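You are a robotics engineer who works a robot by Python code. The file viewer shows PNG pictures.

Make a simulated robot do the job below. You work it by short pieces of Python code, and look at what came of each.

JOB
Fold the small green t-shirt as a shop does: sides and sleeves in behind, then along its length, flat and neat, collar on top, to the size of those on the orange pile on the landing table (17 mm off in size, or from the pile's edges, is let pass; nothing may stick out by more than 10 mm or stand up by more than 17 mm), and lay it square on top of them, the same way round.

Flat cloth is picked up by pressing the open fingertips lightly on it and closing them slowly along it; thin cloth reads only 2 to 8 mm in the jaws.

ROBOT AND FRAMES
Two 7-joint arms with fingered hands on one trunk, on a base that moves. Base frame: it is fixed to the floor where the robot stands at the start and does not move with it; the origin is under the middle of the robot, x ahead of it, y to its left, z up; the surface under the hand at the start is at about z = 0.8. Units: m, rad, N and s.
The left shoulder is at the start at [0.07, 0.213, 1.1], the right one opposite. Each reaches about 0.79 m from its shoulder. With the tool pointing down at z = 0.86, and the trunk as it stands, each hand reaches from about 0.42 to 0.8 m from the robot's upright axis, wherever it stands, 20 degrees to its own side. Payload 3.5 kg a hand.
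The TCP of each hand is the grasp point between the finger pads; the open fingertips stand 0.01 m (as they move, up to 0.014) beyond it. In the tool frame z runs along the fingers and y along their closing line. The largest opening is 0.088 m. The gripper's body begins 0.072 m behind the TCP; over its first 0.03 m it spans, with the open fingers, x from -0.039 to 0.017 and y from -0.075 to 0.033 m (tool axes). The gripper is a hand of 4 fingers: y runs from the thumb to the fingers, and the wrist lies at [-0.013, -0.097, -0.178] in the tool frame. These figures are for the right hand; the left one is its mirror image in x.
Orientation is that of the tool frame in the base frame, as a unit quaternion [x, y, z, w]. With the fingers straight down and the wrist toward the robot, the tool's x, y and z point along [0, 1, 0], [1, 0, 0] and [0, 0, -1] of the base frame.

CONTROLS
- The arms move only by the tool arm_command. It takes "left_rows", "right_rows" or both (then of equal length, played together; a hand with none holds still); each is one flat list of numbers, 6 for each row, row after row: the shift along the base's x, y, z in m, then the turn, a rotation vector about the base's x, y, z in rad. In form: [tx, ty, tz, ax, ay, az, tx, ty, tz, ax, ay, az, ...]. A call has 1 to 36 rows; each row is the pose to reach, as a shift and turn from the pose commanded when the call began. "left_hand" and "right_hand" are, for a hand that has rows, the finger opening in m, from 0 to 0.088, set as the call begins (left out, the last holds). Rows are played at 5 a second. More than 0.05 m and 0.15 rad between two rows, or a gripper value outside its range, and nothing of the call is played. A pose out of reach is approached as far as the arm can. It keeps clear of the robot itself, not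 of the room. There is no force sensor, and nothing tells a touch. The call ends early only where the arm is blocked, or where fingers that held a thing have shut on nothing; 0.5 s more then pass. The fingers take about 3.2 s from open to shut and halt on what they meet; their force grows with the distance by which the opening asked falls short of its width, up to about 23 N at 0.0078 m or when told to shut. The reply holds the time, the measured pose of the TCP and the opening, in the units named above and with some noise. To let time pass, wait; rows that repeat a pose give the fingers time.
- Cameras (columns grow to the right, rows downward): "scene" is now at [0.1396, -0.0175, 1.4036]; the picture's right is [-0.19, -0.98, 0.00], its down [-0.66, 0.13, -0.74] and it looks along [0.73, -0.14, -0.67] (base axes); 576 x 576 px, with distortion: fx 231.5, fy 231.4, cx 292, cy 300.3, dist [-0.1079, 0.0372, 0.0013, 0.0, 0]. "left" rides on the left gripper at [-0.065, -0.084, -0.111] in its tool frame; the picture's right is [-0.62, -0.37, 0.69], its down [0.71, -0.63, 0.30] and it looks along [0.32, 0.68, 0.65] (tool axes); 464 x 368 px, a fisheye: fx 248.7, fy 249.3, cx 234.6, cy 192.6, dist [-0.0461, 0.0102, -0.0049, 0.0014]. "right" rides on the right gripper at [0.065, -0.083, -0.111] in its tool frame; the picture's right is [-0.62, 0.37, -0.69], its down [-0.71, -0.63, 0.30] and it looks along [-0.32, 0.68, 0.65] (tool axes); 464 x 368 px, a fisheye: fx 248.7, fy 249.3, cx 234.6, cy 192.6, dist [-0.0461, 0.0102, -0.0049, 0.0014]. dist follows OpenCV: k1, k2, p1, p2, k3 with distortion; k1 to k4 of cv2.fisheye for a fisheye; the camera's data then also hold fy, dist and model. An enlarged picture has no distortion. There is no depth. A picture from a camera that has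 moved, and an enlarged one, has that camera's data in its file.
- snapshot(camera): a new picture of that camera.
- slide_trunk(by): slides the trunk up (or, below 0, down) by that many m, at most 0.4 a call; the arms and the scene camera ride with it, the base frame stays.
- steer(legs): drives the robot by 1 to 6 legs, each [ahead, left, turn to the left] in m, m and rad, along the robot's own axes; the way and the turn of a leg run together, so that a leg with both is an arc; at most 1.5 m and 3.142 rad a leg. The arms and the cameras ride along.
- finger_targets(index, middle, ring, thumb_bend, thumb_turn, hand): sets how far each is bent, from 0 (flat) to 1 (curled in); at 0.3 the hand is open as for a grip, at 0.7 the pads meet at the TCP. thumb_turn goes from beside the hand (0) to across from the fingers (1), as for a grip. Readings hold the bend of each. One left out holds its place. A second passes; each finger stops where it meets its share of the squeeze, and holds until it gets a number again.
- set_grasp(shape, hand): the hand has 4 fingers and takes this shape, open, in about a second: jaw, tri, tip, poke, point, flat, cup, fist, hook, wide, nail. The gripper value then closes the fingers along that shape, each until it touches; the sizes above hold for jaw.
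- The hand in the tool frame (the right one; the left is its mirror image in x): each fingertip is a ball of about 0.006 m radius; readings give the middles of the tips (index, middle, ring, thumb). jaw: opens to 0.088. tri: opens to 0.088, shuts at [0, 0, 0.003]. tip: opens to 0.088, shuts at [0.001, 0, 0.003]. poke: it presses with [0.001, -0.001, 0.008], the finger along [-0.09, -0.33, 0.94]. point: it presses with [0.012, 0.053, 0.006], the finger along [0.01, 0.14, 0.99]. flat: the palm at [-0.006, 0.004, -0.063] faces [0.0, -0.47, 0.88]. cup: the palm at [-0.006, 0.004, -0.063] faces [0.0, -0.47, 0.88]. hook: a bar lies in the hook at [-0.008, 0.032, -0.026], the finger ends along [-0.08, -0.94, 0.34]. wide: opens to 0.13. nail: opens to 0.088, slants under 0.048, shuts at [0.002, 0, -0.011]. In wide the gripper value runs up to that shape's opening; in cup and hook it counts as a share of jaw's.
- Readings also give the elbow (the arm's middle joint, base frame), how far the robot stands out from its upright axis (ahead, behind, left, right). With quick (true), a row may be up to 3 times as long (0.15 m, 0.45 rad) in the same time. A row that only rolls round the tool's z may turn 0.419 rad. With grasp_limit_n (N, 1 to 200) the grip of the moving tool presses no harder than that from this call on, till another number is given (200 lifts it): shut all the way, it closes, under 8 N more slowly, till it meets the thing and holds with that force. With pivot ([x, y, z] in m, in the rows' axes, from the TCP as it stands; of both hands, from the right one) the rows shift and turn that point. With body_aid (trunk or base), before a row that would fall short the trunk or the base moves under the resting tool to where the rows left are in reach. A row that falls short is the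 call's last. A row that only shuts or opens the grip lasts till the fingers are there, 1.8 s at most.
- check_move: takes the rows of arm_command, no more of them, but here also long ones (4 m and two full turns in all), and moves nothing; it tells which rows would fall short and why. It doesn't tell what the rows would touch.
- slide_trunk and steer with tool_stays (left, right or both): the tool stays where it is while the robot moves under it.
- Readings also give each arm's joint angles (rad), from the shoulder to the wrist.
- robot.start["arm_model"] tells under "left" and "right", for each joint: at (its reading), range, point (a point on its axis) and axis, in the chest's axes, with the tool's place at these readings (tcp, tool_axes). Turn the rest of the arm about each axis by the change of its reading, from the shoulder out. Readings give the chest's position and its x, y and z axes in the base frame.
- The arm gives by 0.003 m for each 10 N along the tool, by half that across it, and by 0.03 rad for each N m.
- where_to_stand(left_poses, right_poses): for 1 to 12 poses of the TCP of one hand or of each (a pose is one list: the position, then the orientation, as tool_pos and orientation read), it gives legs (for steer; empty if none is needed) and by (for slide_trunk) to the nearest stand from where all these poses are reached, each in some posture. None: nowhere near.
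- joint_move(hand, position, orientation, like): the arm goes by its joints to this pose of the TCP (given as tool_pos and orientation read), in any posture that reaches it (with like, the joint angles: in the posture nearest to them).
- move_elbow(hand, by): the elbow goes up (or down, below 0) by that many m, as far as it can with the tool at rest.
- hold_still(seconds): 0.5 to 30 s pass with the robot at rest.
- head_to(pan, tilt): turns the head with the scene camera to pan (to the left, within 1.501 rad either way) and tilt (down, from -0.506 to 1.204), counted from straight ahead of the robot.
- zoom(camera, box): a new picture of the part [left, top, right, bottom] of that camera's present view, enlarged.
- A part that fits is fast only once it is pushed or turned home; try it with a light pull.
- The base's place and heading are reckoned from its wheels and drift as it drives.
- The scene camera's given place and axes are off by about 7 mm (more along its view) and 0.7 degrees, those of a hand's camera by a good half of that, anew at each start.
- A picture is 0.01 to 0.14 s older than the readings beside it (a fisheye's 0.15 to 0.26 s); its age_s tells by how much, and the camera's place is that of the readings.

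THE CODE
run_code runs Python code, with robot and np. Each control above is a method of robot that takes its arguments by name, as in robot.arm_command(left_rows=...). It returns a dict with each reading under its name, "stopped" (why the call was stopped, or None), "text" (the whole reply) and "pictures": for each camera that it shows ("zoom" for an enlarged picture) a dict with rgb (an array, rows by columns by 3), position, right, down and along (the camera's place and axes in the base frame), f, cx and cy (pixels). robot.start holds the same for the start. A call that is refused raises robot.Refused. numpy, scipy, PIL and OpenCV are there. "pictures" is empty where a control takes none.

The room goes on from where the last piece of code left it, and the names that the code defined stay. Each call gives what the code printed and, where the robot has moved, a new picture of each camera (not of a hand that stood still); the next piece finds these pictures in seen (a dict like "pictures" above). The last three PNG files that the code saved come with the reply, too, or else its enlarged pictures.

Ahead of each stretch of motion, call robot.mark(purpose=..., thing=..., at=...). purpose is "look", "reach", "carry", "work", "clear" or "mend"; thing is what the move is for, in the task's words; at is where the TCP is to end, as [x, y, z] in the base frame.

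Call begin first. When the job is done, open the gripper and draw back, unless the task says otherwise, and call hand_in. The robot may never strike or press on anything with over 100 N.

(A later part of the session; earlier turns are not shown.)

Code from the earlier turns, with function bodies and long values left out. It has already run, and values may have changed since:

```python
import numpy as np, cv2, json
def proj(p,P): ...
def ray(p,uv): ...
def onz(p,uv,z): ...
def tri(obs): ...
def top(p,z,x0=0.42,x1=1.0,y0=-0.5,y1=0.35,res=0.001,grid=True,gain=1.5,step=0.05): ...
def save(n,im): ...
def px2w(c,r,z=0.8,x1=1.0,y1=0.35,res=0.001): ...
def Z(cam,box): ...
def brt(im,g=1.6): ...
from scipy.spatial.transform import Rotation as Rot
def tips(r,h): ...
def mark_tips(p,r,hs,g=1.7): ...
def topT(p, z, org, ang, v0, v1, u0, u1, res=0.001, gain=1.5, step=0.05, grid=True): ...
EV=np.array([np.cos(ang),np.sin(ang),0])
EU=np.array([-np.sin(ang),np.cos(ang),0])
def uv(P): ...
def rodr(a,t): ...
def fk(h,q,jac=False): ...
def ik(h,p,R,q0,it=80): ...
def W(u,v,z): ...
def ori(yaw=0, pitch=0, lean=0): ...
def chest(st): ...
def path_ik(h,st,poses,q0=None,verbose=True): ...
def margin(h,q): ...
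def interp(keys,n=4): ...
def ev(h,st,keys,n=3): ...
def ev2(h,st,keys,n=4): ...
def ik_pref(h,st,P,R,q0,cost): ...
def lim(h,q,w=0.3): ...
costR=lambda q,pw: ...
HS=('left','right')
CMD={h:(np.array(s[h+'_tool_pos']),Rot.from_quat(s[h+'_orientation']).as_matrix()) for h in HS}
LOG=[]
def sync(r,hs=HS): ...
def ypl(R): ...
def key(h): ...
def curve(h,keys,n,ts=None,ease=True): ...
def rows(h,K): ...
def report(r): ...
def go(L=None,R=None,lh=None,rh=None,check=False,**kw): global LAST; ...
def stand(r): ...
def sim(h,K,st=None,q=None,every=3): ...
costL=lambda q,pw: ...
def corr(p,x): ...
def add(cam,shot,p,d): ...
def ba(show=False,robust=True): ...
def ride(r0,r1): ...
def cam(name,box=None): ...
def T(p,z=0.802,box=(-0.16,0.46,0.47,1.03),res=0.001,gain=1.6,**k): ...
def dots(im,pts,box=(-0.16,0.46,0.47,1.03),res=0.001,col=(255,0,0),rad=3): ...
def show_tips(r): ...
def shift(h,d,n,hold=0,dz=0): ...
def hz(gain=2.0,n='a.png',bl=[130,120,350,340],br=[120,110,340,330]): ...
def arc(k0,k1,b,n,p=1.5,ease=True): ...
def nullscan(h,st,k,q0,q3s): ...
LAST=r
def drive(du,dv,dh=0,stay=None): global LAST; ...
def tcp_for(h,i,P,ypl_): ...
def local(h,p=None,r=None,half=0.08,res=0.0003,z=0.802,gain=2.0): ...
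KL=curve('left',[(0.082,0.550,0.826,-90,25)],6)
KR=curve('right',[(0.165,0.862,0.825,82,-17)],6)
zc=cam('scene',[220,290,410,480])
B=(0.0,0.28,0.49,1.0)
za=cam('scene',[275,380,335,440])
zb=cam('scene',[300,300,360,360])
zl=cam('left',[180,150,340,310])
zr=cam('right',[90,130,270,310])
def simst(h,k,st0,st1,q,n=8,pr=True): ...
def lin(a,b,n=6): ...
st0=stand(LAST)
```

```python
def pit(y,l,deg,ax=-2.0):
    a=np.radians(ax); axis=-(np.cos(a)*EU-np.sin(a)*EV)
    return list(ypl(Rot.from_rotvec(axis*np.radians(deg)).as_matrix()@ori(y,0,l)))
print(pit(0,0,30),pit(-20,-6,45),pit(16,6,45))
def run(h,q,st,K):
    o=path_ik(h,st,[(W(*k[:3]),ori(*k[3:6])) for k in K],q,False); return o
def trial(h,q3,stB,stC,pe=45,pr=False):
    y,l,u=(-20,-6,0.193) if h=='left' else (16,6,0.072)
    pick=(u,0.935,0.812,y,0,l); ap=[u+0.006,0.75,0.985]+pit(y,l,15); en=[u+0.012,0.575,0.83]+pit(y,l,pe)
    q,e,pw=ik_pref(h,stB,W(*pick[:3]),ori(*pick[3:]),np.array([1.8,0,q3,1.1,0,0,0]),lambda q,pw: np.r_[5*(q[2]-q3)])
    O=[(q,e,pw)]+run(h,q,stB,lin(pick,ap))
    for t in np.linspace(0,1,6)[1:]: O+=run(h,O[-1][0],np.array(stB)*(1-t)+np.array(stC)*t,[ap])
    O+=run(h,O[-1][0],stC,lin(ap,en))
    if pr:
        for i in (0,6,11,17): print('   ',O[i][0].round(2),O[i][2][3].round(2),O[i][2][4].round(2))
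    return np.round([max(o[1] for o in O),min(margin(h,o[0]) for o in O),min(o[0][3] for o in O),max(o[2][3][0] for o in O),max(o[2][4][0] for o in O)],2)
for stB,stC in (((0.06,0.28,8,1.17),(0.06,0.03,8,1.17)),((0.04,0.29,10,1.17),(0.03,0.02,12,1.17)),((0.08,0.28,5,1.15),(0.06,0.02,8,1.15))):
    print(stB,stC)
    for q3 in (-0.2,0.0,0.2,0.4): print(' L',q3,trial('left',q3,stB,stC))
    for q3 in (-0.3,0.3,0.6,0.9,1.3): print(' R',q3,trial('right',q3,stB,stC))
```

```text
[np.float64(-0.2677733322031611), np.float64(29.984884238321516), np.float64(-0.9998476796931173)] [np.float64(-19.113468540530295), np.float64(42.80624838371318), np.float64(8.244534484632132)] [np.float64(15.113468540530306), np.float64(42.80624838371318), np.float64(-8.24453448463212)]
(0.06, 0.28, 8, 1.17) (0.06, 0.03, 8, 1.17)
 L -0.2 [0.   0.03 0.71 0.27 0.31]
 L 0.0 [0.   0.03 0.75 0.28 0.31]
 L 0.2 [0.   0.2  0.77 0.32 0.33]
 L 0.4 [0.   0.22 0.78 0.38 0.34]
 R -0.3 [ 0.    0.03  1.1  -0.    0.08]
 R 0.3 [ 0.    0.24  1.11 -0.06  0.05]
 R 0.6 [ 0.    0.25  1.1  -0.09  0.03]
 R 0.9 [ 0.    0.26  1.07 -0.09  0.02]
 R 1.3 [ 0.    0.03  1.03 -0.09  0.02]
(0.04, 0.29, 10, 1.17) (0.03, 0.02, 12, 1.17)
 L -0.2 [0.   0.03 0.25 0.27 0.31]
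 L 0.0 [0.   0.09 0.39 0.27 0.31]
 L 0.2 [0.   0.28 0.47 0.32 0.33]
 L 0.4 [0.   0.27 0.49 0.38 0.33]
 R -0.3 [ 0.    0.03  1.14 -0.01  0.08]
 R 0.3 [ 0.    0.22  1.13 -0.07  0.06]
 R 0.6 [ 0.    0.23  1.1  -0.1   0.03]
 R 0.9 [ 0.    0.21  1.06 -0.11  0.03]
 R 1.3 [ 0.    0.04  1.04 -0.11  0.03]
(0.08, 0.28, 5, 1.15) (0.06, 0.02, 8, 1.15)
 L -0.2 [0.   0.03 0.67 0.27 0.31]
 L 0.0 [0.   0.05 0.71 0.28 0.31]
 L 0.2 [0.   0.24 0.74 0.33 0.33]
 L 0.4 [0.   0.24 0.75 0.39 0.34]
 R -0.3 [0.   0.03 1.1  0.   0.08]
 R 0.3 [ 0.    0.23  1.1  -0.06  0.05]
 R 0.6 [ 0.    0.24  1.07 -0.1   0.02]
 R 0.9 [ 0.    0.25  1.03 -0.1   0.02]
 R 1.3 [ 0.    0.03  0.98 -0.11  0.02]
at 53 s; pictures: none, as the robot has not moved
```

```python
kL=[tcp_for('left',0,(0.082,0.543,0.8220),(-90,-8,0)),tcp_for('left',0,(0.110,0.543,0.8195),(-90,-12,0)),tcp_for('left',0,(0.138,0.543,0.820),(-90,-12,0)),tcp_for('left',0,(0.146,0.545,0.840),(-88,-8,0))]
kR=[tcp_for('right',3,(0.168,0.853,0.8180),(82,7,0)),tcp_for('right',3,(0.188,0.851,0.8165),(82,10,0)),tcp_for('right',3,(0.210,0.850,0.8165),(82,10,0)),tcp_for('right',3,(0.205,0.825,0.845),(78,6,0))]
KL=curve('left',kL,14,ts=[0,0.28,0.5,0.72,1]); KR=curve('right',kR,14,ts=[0,0.28,0.5,0.72,1])
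sim('left',KL,every=5); sim('right',KR,every=5)
robot.mark(purpose='work',thing='smooth the right sleeve tip and hem corner of the green t-shirt',at=[float(x) for x in W(*KR[-1][:3])])
r=go(KL,KR)
zc=cam('scene',[220,290,410,480]); save('a.png',brt(zc['rgb'],2)); save('b.png',T(zc,0.805,B,0.0006,step=0.02))
save('c.png',np.hstack([brt(Z('left',[160,100,380,320])['rgb'],2),brt(Z('right',[40,140,260,360])['rgb'],2)]))
```

```text
l 0 [  0.097   0.55    0.83  -90.      5.439   0.   ] e 0.0 q [ 2.01 -0.02  0.65  1.66 -0.15 -0.74 -1.86] elb [0.27 0.36 1.2 ] j5 [0.24 0.52 1.05]
l 5 [  0.116   0.548   0.827 -90.    -10.993   0.   ] e 0.0 q [ 2.17 -0.16  0.62  1.73 -0.02 -0.62 -1.82] elb [0.23 0.37 1.24] j5 [0.19 0.52 1.08]
l 10 [  0.164   0.548   0.833 -89.436 -10.872   0.   ] e 0.0 q [ 2.16 -0.09  0.55  1.68 -0.04 -0.71 -1.9 ] elb [0.25 0.36 1.24] j5 [0.24 0.52 1.08]
l 13 [  0.167   0.549   0.846 -88.     -8.      0.   ] e 0.0 q [ 2.17 -0.04  0.56  1.67 -0.06 -0.75 -1.88] elb [0.26 0.35 1.24] j5 [0.25 0.51 1.09]
r 0 [ 0.181  0.861  0.828 82.    -3.899  0.   ] e 0.0 q [ 1.93  0.05 -0.39  1.11 -0.75 -0.25 -0.34] elb [-0.02  0.67  1.18] j5 [0.04 0.85 1.06]
r 5 [ 0.199  0.855  0.823 82.     9.253  0.   ] e 0.0 q [ 1.92  0.09 -0.35  1.22 -0.81  0.03 -0.46] elb [-0.03  0.68  1.18] j5 [0.02 0.84 1.03]
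r 10 [ 0.231  0.846  0.83  80.872  8.872  0.   ] e 0.0 q [ 1.92  0.04 -0.31  1.17 -0.73  0.   -0.37] elb [-0.02  0.67  1.18] j5 [0.06 0.83 1.04]
r 13 [ 0.226  0.83   0.849 78.     6.     0.   ] e 0.0 q [ 2.03 -0.03 -0.32  1.31 -0.68  0.   -0.32] elb [-0.01  0.65  1.21] j5 [0.06 0.81 1.07]
t 56.1 stopped None base [0.197, -0.1913, 0.413] chest z 1.1009
left uvz [0.1663 0.5501 0.8457] d(mm) [-0.6  1.  -0.4] ypl [-88.   -7.9   0. ] w 0.0292 elbow [0.254 0.352 1.246] q [ 2.17 -0.04  0.55  1.68 -0.08 -0.74 -1.88]
right uvz [0.2267 0.8295 0.8495] d(mm) [ 0.5 -0.1  0. ] ypl [77.9  6.   0.3] w 0.0306 elbow [-0.013  0.646  1.207] q [ 2.03 -0.04 -0.31  1.31 -0.67  0.   -0.32]
at 56 s; pictures: scene, right, left, a.png, b.png, c.png
```

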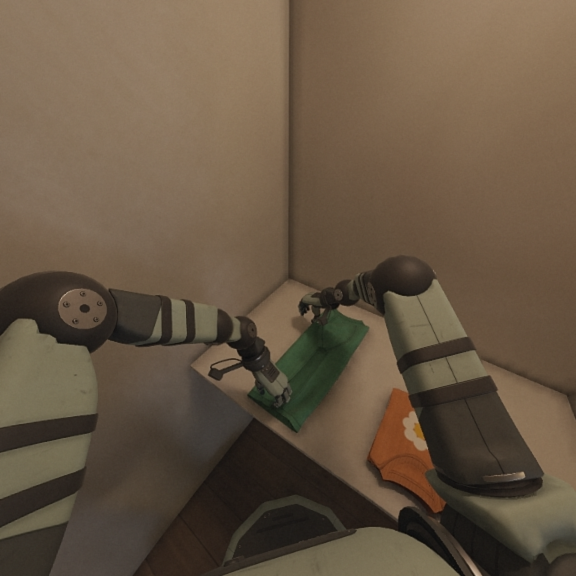

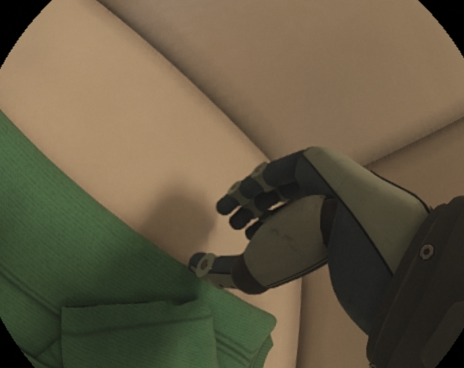

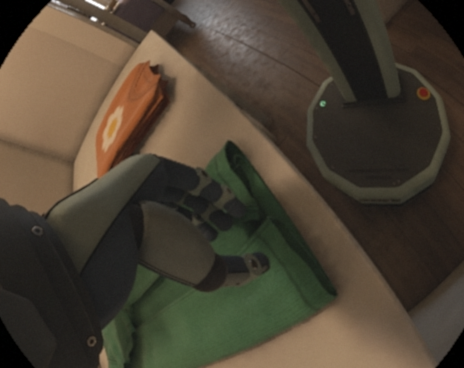

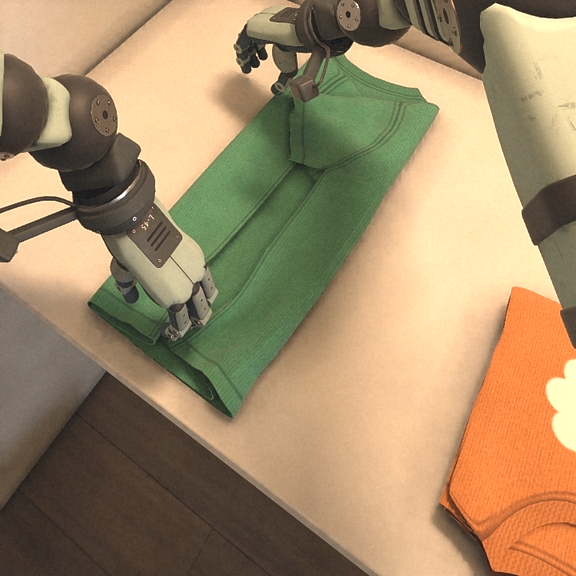

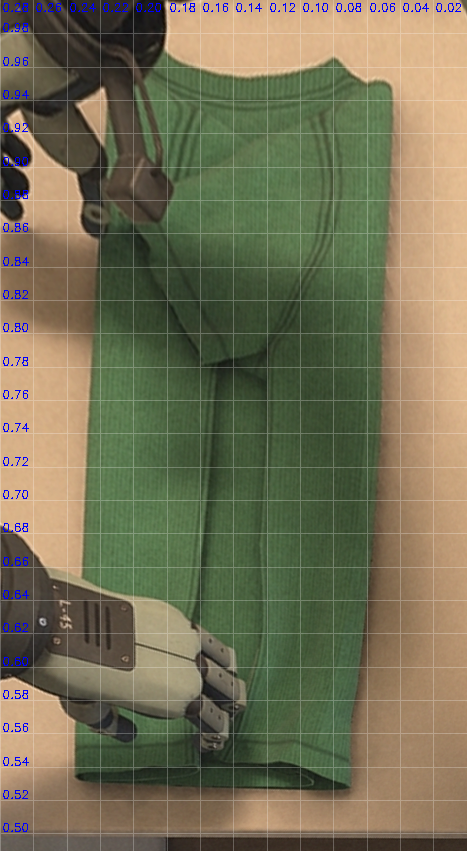

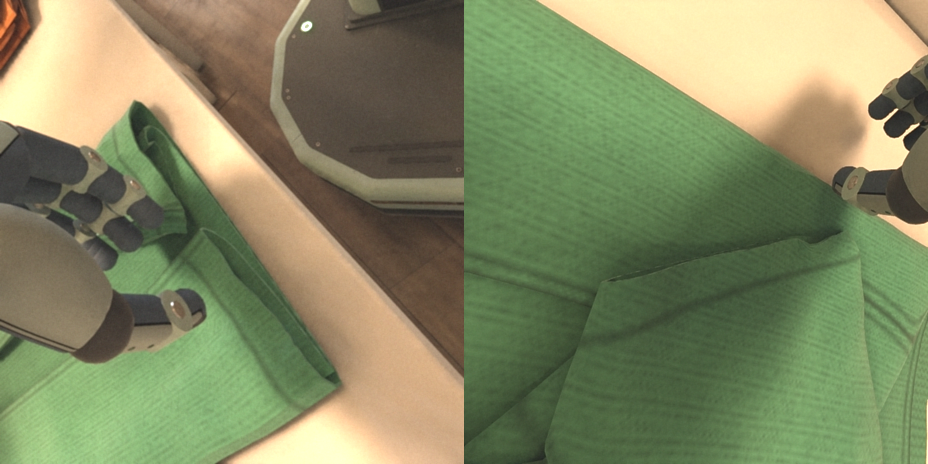

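```python
robot.mark(purpose='reach',thing='shoulders of the green t-shirt',at=[float(x) for x in W(0.072,0.93,0.85)])
r=robot.slide_trunk(by=0.07); LAST=r; sync(r); report(r)
st=stand(LAST); r=drive(0.05-st[0],0.28-st[1],8-st[2]); sync(r)
```

```text
t 57.5 stopped None base [0.197, -0.1913, 0.413] chest z 1.17
left uvz [0.1668 0.5503 0.9147] d(mm) [0. 0. 0.] ypl [-88.   -7.9   0. ] w 0.0292 elbow [0.255 0.352 1.315] q [ 2.17 -0.04  0.55  1.68 -0.07 -0.74 -1.88]
right uvz [0.2265 0.8298 0.9197] d(mm) [0. 0. 0.] ypl [77.9  6.   0.3] w 0.0306 elbow [-0.012  0.645  1.276] q [ 2.03 -0.05 -0.33  1.31 -0.69  0.   -0.3 ]
t 59.7 stopped None base [0.2784, -0.0563, -0.233] chest z 1.1696
left uvz [0.0903 0.6827 0.916 ] d(mm) [1.7 1.9 1.3] ypl [-125.    -7.9    0.1] w 0.0292 elbow [0.279 0.577 1.316] q [ 2.17 -0.04  0.55  1.68 -0.07 -0.74 -1.88]
right uvz [-0.0297  0.9423  0.9207] d(mm) [2.3 2.3 1. ] ypl [41.1  6.   0.2] w 0.0306 elbow [-0.11   0.653  1.277] q [ 2.04 -0.05 -0.33  1.31 -0.69  0.01 -0.31]
[0.05 0.28 8.15 1.17]
at 60 s; pictures: scene, right, left
```

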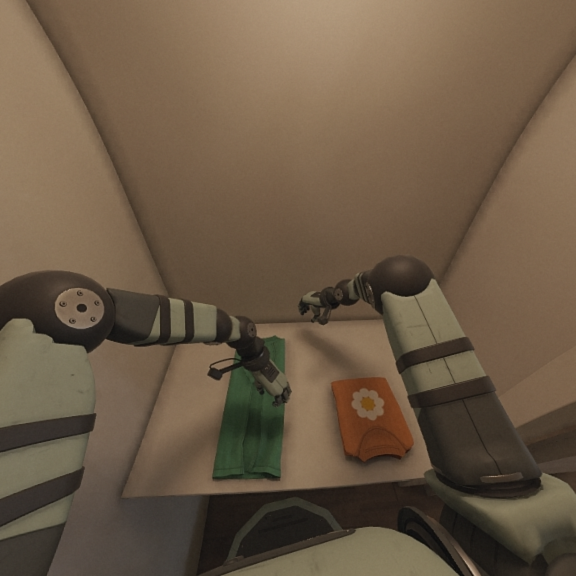

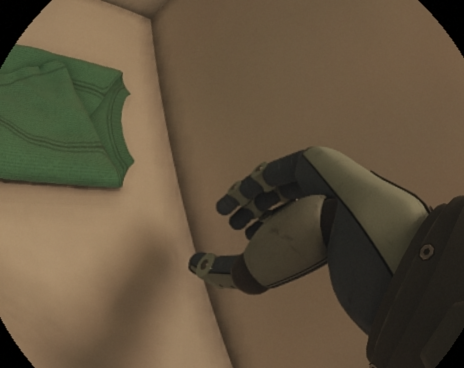

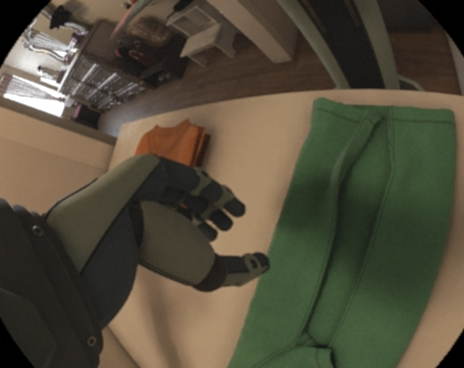

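```python
zc=cam('scene',[170,320,340,490]); zp=cam('scene',[322,366,422,466])
B=(0.0,0.28,0.49,1.0)
save('a.png',np.hstack([T(zc,0.805,B,0.0006,step=0.02),T(cam('right'),0.804,B,0.0006,step=0.02)]))
BP=(-0.30,-0.05,0.50,0.79)
save('b.png',np.hstack([T(zp,0.832,BP,0.0005,step=0.02),brt(np.pad(zp['rgb'],((0,4),(0,0),(0,0))))[:T(zp,0.832,BP,0.0005).shape[0]]]) if T(zp,0.832,BP,0.0005).shape[0]<=580 else T(zp,0.832,BP,0.0005,step=0.02))
save('c.png',brt(Z('left',[125,95,225,195])['rgb'],2))
```

```text
at 60 s; pictures: a.png, b.png, c.png
```

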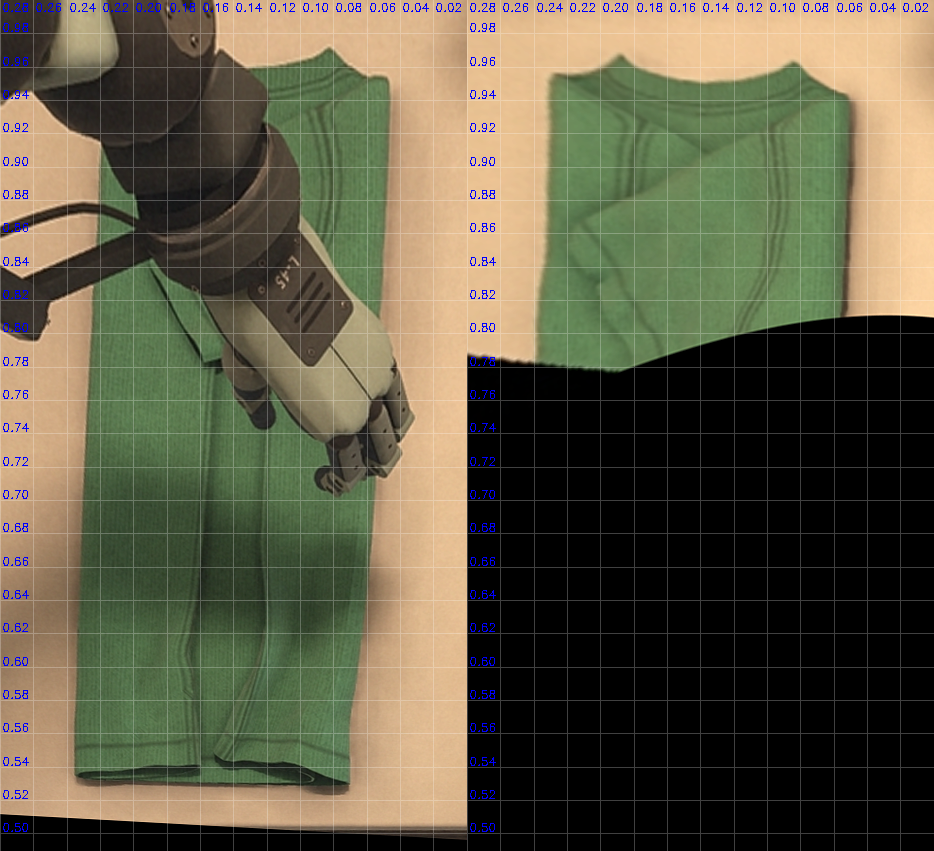

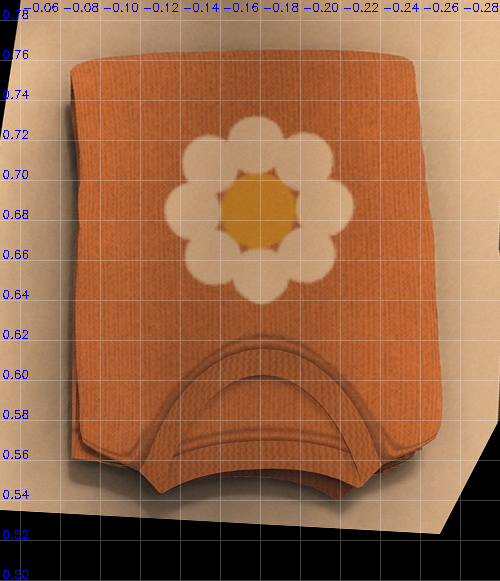

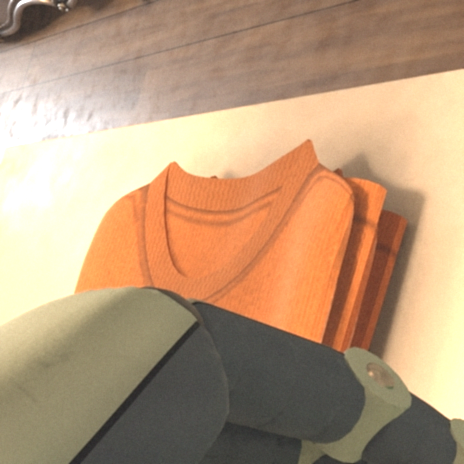

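```python
stB=stand(LAST); cB,RB=chest(stB)
HOV=dict(left=(0.192,0.928,0.86,-20,0,-6),right=(0.072,0.922,0.86,15,0,6)); QH={}
for h,q3 in (('left',0.2),('right',0.55)):
    k=HOV[h]; q,e,pw=ik_pref(h,stB,W(*k[:3]),ori(*k[3:]),np.array([1.8,0,q3,1.1,0,0,0]),lambda q,pw: np.r_[5*(q[2]-q3)]); QH[h]=q
    print(h,q.round(2),e)
    for t in np.linspace(0,1,6):
        p,R,pts=fk(h,np.array(LAST[h+'_joint angles'])*(1-t)+t*q); print('  ',round(t,1),uv(RB@p+cB).round(3),ypl(RB@R).round(0),uv(pts@RB.T+cB)[3:5].round(2).tolist())
```

```text
left [ 1.8  -0.06  0.2   0.97 -0.16 -0.26 -0.32] 5.3353350154746436e-14
   0.0 [0.092 0.679 0.916] [-125.   -8.    0.] [[0.28, 0.57, 1.32], [0.18, 0.7, 1.16]]
   0.2 [0.107 0.733 0.898] [-102.  -11.   -1.] [[0.28, 0.59, 1.3], [0.2, 0.72, 1.14]]
   0.4 [0.126 0.785 0.881] [-79. -11.  -1.] [[0.28, 0.59, 1.27], [0.22, 0.75, 1.13]]
   0.6 [0.147 0.834 0.869] [-58. -10.  -1.] [[0.29, 0.6, 1.25], [0.24, 0.77, 1.11]]
   0.8 [0.17  0.882 0.861] [-38.  -6.  -2.] [[0.29, 0.61, 1.23], [0.26, 0.78, 1.09]]
   1.0 [0.192 0.928 0.86 ] [-20.  -0.  -6.] [[0.29, 0.61, 1.21], [0.27, 0.79, 1.08]]
right [ 1.86  0.08  0.55  1.27  0.34  0.04 -0.28] 1.1822254397074778e-14
   0.0 [-0.027  0.939  0.921] [41.  6.  0.] [[-0.11, 0.65, 1.28], [-0.15, 0.82, 1.14]]
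   0.2 [-0.003  0.943  0.898] [36.  6.  1.] [[-0.11, 0.65, 1.27], [-0.11, 0.82, 1.12]]
   0.4 [0.02  0.944 0.881] [31.  6.  2.] [[-0.11, 0.66, 1.26], [-0.08, 0.82, 1.1]]
   0.6 [0.04  0.94  0.868] [26.  5.  4.] [[-0.11, 0.66, 1.25], [-0.05, 0.81, 1.09]]
   0.8 [0.058 0.933 0.862] [21.  3.  5.] [[-0.12, 0.66, 1.24], [-0.03, 0.8, 1.09]]
   1.0 [0.072 0.922 0.86 ] [15. -0.  6.] [[-0.12, 0.67, 1.23], [-0.0, 0.8, 1.09]]
at 60 s; pictures: none, as the robot has not moved
```

```python
def jm(h,k,q):
    global LAST
    P=W(*k[:3]); R=ori(*k[3:6])
    r=robot.joint_move(hand=h,position=[float(x) for x in P],orientation=[float(x) for x in Rot.from_matrix(R).as_quat()],like=[float(x) for x in q])
    CMD[h]=(P,R); LAST=r; LOG.append(r); report(r); return r
robot.mark(purpose='reach',thing='left shoulder of the green t-shirt',at=[float(x) for x in W(*HOV['left'][:3])])
r=jm('left',HOV['left'],QH['left'])
robot.mark(purpose='reach',thing='right shoulder of the green t-shirt',at=[float(x) for x in W(*HOV['right'][:3])])
r=jm('right',HOV['right'],QH['right'])
save('a.png',np.hstack([local('left',z=0.808),local('right',z=0.804)]))
save('b.png',brt(Z('scene',[200,270,340,410])['rgb'],2))
```

```text
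t 62.0 stopped None base [0.2784, -0.0563, -0.235] chest z 1.1708
left uvz [0.192  0.9284 0.8601] d(mm) [0.  0.4 0.1] ypl [-20.1  -0.1  -5.9] w 0.0292 elbow [0.285 0.613 1.213] q [ 1.82 -0.07  0.17  1.01 -0.19 -0.24 -0.3 ]
right uvz [-0.0301  0.9425  0.9202] d(mm) [-0.3  0.2 -0.5] ypl [41.1  6.   0.2] w 0.0306 elbow [-0.11   0.653  1.277] q [ 2.03 -0.05 -0.33  1.31 -0.69  0.01 -0.31]
t 63.9 stopped None base [0.2784, -0.0563, -0.235] chest z 1.1688
left uvz [0.1919 0.9283 0.8599] d(mm) [-0.1  0.3 -0.1] ypl [-20.1  -0.1  -5.9] w 0.0292 elbow [0.285 0.613 1.213] q [ 1.82 -0.07  0.17  1.01 -0.19 -0.24 -0.3 ]
right uvz [0.072  0.9219 0.86  ] d(mm) [-0.  -0.1  0. ] ypl [15.  -0.2  6.2] w 0.0306 elbow [-0.121  0.668  1.232] q [ 1.87  0.08  0.55  1.29  0.34  0.05 -0.27]
at 64 s; pictures: scene, right, left, a.png, b.png
```

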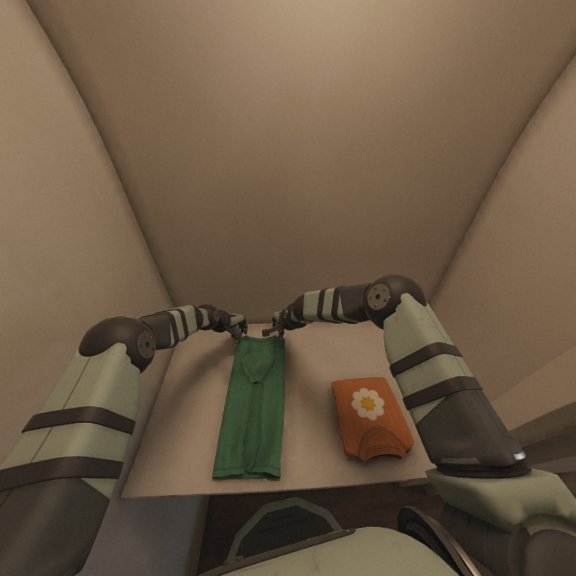

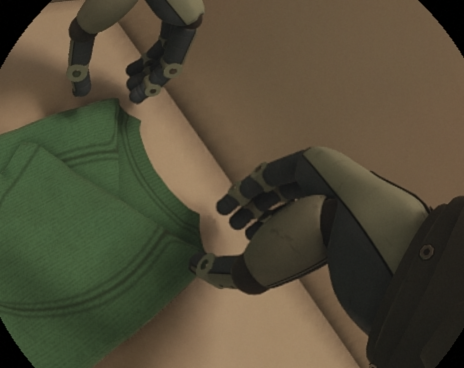

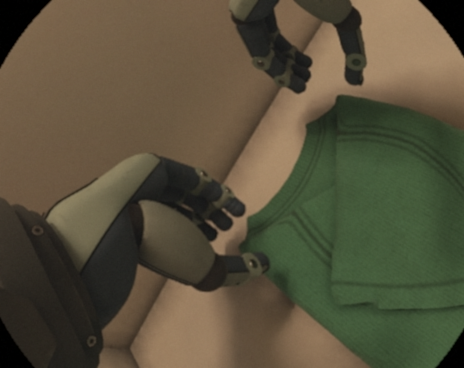

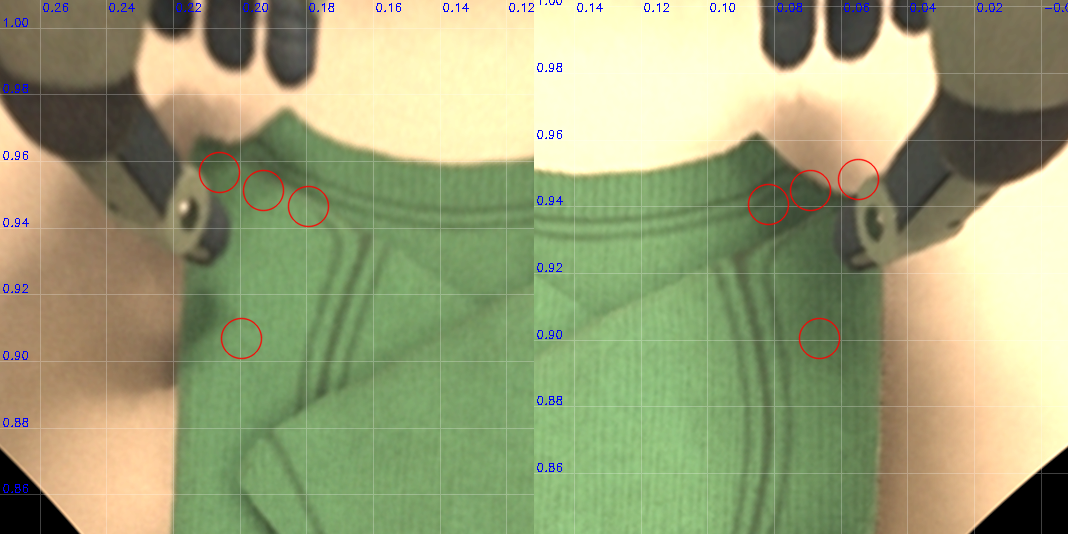

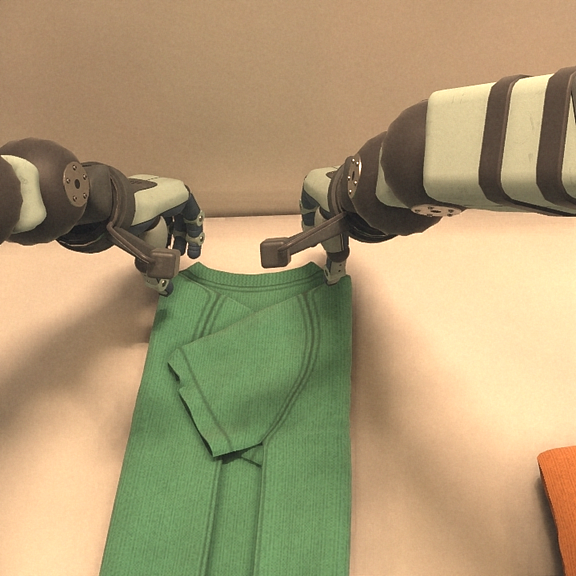

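```python
r=go(curve('left',[(0.190,0.932,0.8130,-20,0,-6)],7),curve('right',[(0.075,0.918,0.8085,15,0,6)],7),lh=0.036,rh=0.036); show_tips(r); hz()
```

```text
t 65.8 stopped None base [0.2784, -0.0563, -0.235] chest z 1.169
left uvz [0.1899 0.9324 0.8147] d(mm) [-0.1  0.4  1.7] ypl [-20.1   0.   -5.8] w 0.0354 elbow [0.282 0.616 1.166] q [ 1.66 -0.08  0.16  0.85 -0.19 -0.25 -0.31]
right uvz [0.0749 0.9182 0.8093] d(mm) [-0.1  0.2  0.8] ypl [15.2 -0.1  6.2] w 0.036 elbow [-0.11   0.672  1.194] q [ 1.74  0.05  0.52  1.2   0.29  0.09 -0.28]
left tipz [0.0035 0.0024 0.     0.0021] y [ 0.0247  0.024   0.0242 -0.0243] bend [0.54, 0.54, 0.54, 0.55, 1.0] world z [0.8117 0.8114 0.8124 0.8126]
right tipz [0.0026 0.003  0.0009 0.0021] y [ 0.0241  0.0243  0.0233 -0.0247] bend [0.54, 0.54, 0.54, 0.53, 1.0] world z [0.8073 0.8053 0.8059 0.8073]
at 66 s; pictures: scene, right, left, a.png
```

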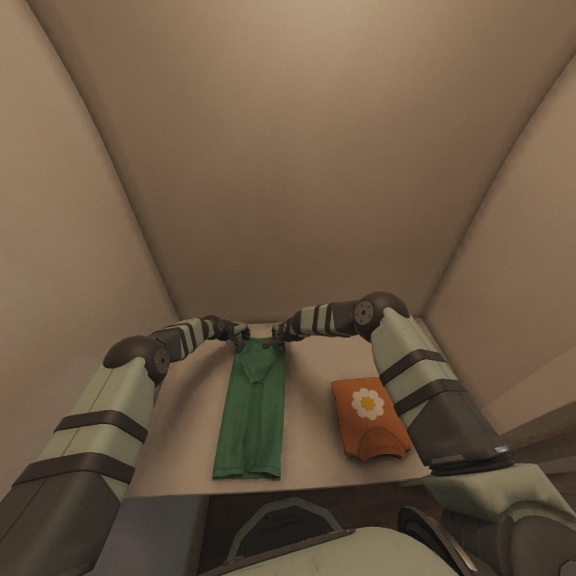

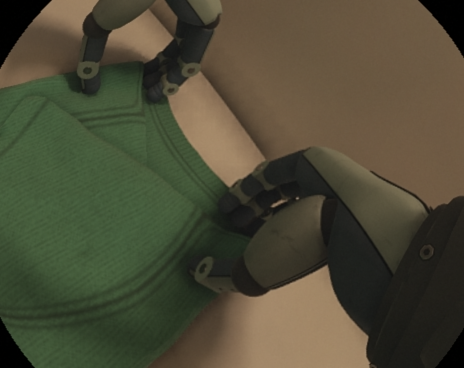

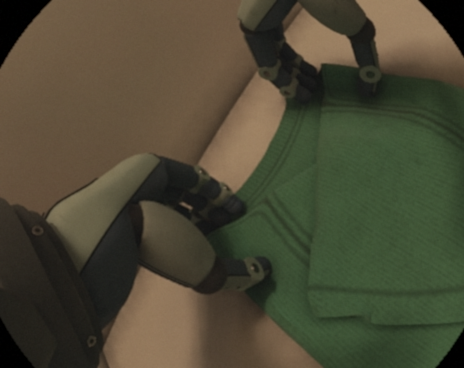

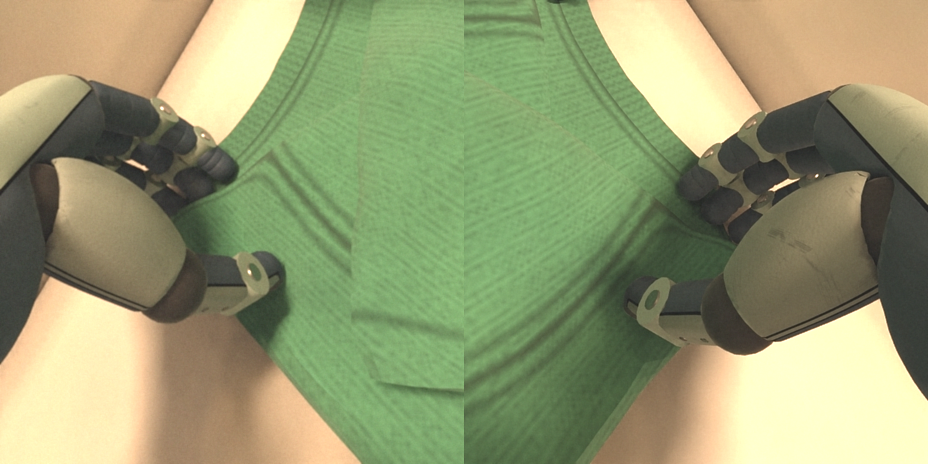

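```python
def ramp(h,e,n,hold=0):
    k=key(h); e=np.array(list(e)+[0]*(6-len(e)),float); return np.array([k+e*min(1,(i+1)/n) for i in range(n+hold)])
robot.mark(purpose='work',thing='pinch the shoulders of the green t-shirt',at=[float(x) for x in W(0.079,0.902,0.808)])
KL=ramp('left',(-0.004,-0.016,0),6,2); KR=ramp('right',(0.0035,-0.016,0),6,2); KR[:,2]-=0.001
r=go(KL,KR,lh=0.0,rh=0.0); show_tips(r); hz()
zc=cam('scene',[170,320,340,490]); save('b.png',T(zc,0.805,B,0.0006,step=0.02))
```

```text
t 67.9 stopped None base [0.2784, -0.0563, -0.235] chest z 1.169
left uvz [0.1859 0.9161 0.8156] d(mm) [-0.1  0.1  2.6] ypl [-20.3   0.1  -5.7] w 0.0 elbow [0.281 0.616 1.185] q [ 1.72 -0.08  0.16  0.99 -0.19 -0.16 -0.31]
right uvz [0.0789 0.9028 0.8102] d(mm) [0.4 0.8 2.7] ypl [15.2 -0.   6.2] w 0.0 elbow [-0.112  0.672  1.201] q [ 1.77  0.05  0.53  1.28  0.3   0.15 -0.26]
left tipz [0.004  0.0037 0.001  0.0022] y [ 0.0034  0.0031 -0.0003 -0.0095] bend [0.7, 0.7, 0.71, 0.68, 1.0] world z [0.8123 0.811  0.8124 0.8134]
right tipz [ 0.0028  0.0041 -0.0006  0.003 ] y [ 0.0021  0.0012 -0.0006 -0.0091] bend [0.7, 0.71, 0.72, 0.7, 1.0] world z [0.808  0.8054 0.8083 0.8073]
at 69 s; pictures: scene, right, left, a.png, b.png
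```

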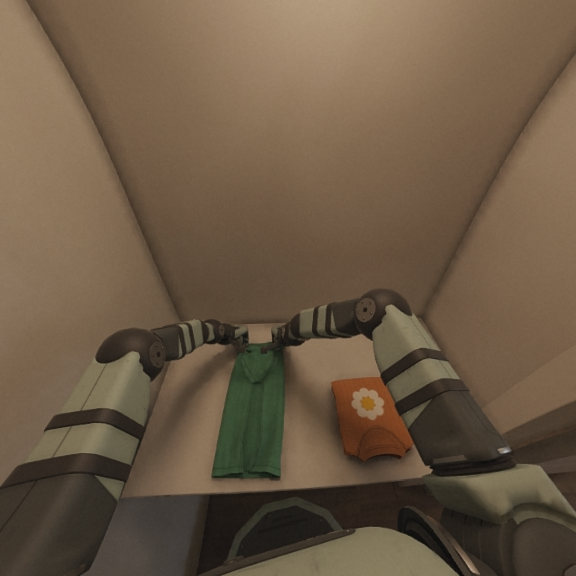

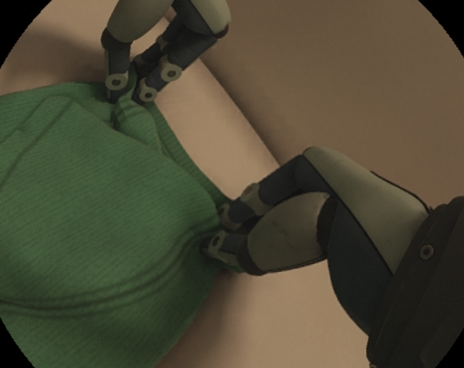

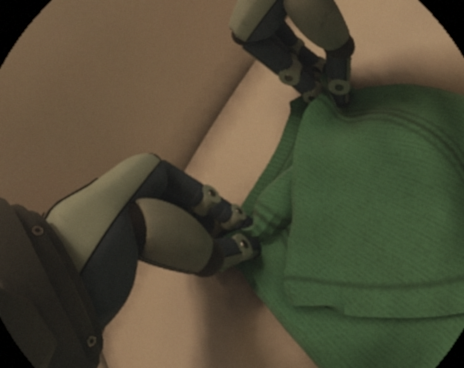

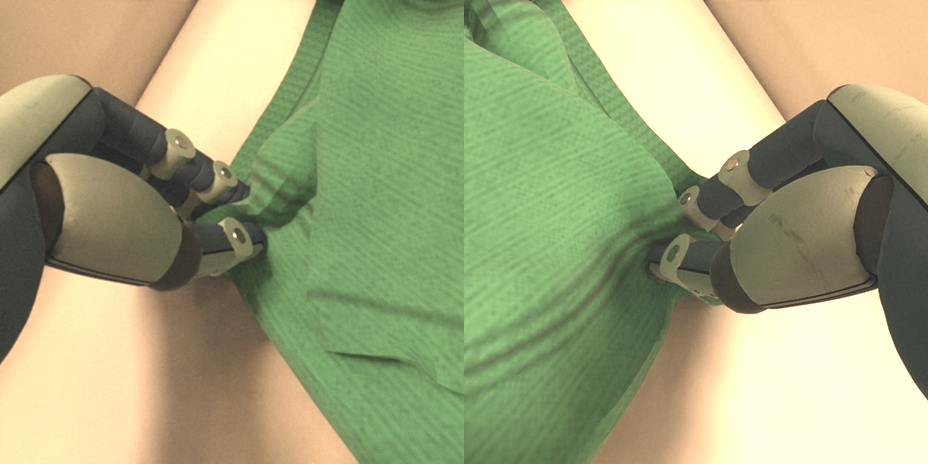

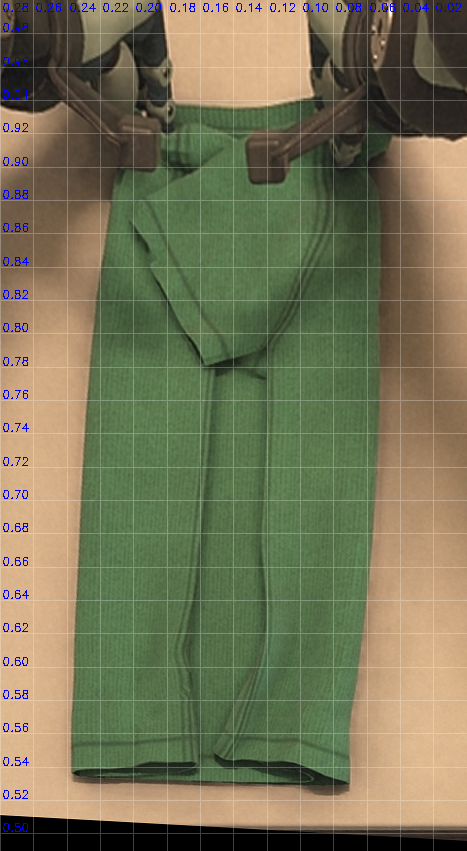

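```python
K0={h:key(h) for h in HS}; Z0=dict(left=0.8135,right=0.8085); YL=dict(left=(-20,-6),right=(15,6))
def fk_(h,dv,hh,p): return [K0[h][0]-dv*0.060,K0[h][1]+dv,Z0[h]+hh]+pit(*YL[h],p,-3)
ups=[(-0.028,0.034,0),(-0.09,0.096,2),(-0.155,0.156,6)]
KL=curve('left',[fk_('left',*a) for a in ups],15); KR=curve('right',[fk_('right',*a) for a in ups],15)
sim('left',KL,every=5); sim('right',KR,every=5); go(KL,KR,check=True);
```

```text
l 0 [  0.186   0.912   0.819 -20.      0.     -6.   ] e 0.0 q [ 1.74 -0.08  0.16  1.01 -0.19 -0.16 -0.31] elb [0.28 0.61 1.19] j5 [0.27 0.78 1.04]
l 5 [  0.189   0.86    0.876 -20.055   0.537  -5.836] e 0.0 q [ 2.04 -0.05  0.16  1.47 -0.2   0.   -0.32] elb [0.29 0.59 1.28] j5 [0.27 0.74 1.11]
l 10 [  0.193   0.792   0.941 -20.342   3.655  -4.874] e 0.0 q [ 2.36 -0.    0.17  1.91 -0.22  0.18 -0.35] elb [0.3  0.54 1.36] j5 [0.28 0.67 1.17]
l 14 [  0.195   0.761   0.97  -20.513   5.753  -4.219] e 0.0 q [ 2.49  0.02  0.16  2.08 -0.22  0.25 -0.37] elb [0.3  0.52 1.39] j5 [0.28 0.63 1.2 ]
r 0 [ 0.079  0.898  0.813 15.     0.     6.   ] e 0.0 q [ 1.78  0.05  0.53  1.3   0.31  0.15 -0.25] elb [-0.11  0.67  1.21] j5 [0.01 0.78 1.05]
r 5 [ 0.082  0.847  0.871 15.054  0.528  5.829] e 0.0 q [ 2.    0.1   0.6   1.65  0.42  0.27 -0.14] elb [-0.13  0.65  1.27] j5 [0.01 0.74 1.11]
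r 10 [ 0.086  0.778  0.936 15.337  3.631  4.812] e 0.0 q [2.24 0.1  0.7  2.01 0.6  0.38 0.1 ] elb [-0.13  0.62  1.33] j5 [0.02 0.66 1.17]
r 14 [ 0.088  0.747  0.965 15.505  5.72   4.119] e 0.0 q [2.35 0.08 0.77 2.15 0.7  0.41 0.24] elb [-0.12  0.6   1.36] j5 [0.03 0.62 1.2 ]
every row is in reach
left fingertips at the last pose, as now bent (base frame): [[0.778, -0.104, 0.966], [0.789, -0.091, 0.965], [0.795, -0.08, 0.967], [0.772, -0.091, 0.966]]
right fingertips at the last pose, as now bent (base frame): [[0.729, -0.187, 0.962], [0.727, -0.202, 0.96], [0.724, -0.215, 0.963], [0.72, -0.191, 0.961]]
at 71 s; pictures: scene
```

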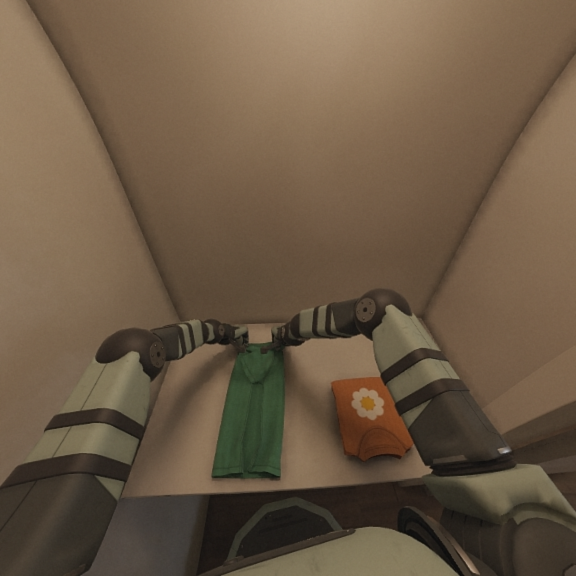

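```python
robot.mark(purpose='work',thing='fold the green t-shirt along its length',at=[float(x) for x in W(*KR[-1][:3])])
r=go(KL[:7],KR[:7]); hz(bl=[150,20,450,320],br=[20,20,320,320])
save('b.png',brt(Z('scene',[190,290,340,440])['rgb'],2))
```

```text
t 72.6 stopped None base [0.2784, -0.0562, -0.235] chest z 1.1703
left uvz [0.1894 0.8463 0.8908] d(mm) [-0.8  0.2  0.5] ypl [-19.9   1.1  -5.8] w 0.0 elbow [0.291 0.586 1.298] q [ 2.12 -0.04  0.16  1.59 -0.2   0.06 -0.32]
right uvz [0.0831 0.8318 0.8857] d(mm) [ 0.4 -0.4  0.5] ypl [15.   0.7  5.5] w 0.0 elbow [-0.129  0.652  1.285] q [ 2.05  0.11  0.63  1.74  0.48  0.31 -0.09]
at 73 s; pictures: scene, right, left, a.png, b.png
```

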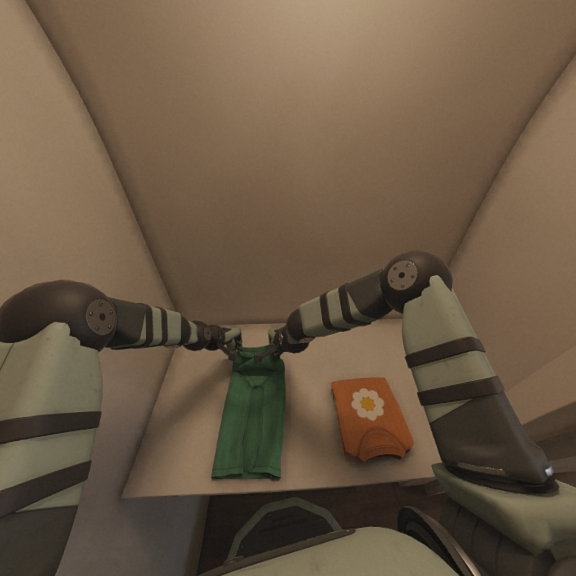

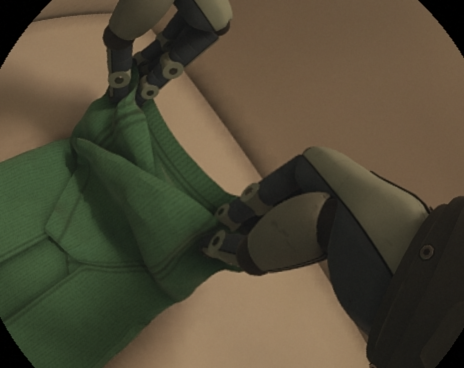

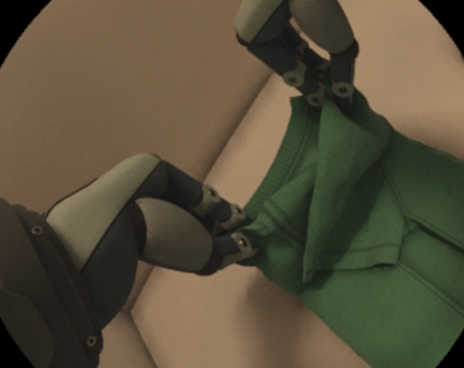

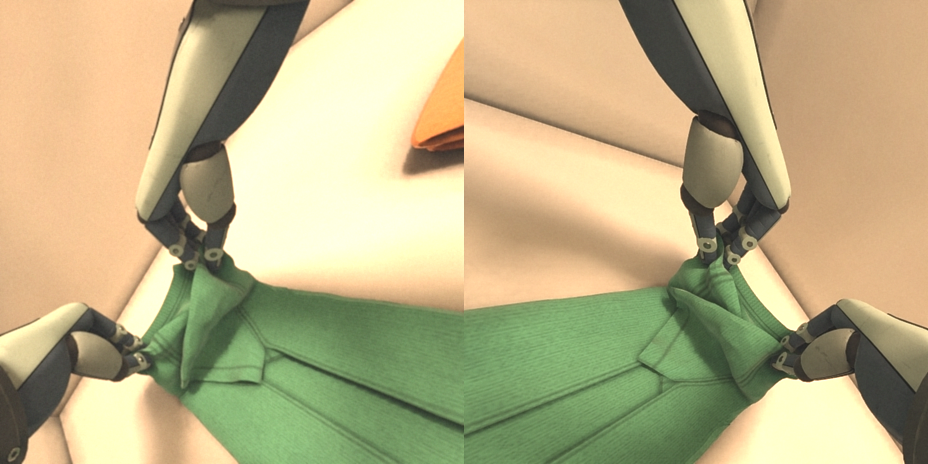

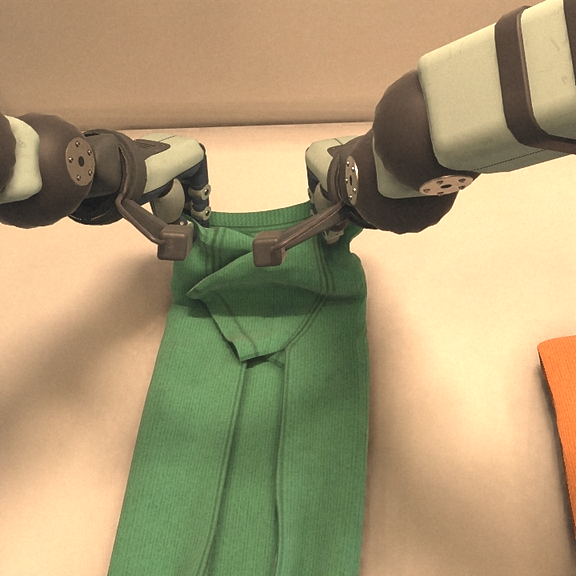

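```python
ups=[(-0.108,0.122,3),(-0.150,0.162,6)]
KL=curve('left',[fk_('left',*a) for a in ups],8); KR=curve('right',[fk_('right',*a) for a in ups],8)
r=go(KL,KR); hz(bl=[164,20,464,320],br=[0,20,300,320])
save('b.png',brt(Z('scene',[170,300,350,480])['rgb'],2))
```

```text
t 74.6 stopped None base [0.2784, -0.0563, -0.235] chest z 1.1703
left uvz [0.1957 0.766  0.9757] d(mm) [ 0.7 -0.   0.2] ypl [-20.2   5.9  -4.3] w 0.0 elbow [0.3   0.515 1.39 ] q [ 2.51  0.02  0.16  2.08 -0.22  0.24 -0.37]
right uvz [0.0882 0.7516 0.9709] d(mm) [ 0.7 -0.4  0.4] ypl [15.6  5.7  4.1] w 0.0 elbow [-0.124  0.601  1.365] q [2.36 0.08 0.78 2.15 0.7  0.39 0.24]
at 75 s; pictures: scene, right, left, a.png, b.png
```

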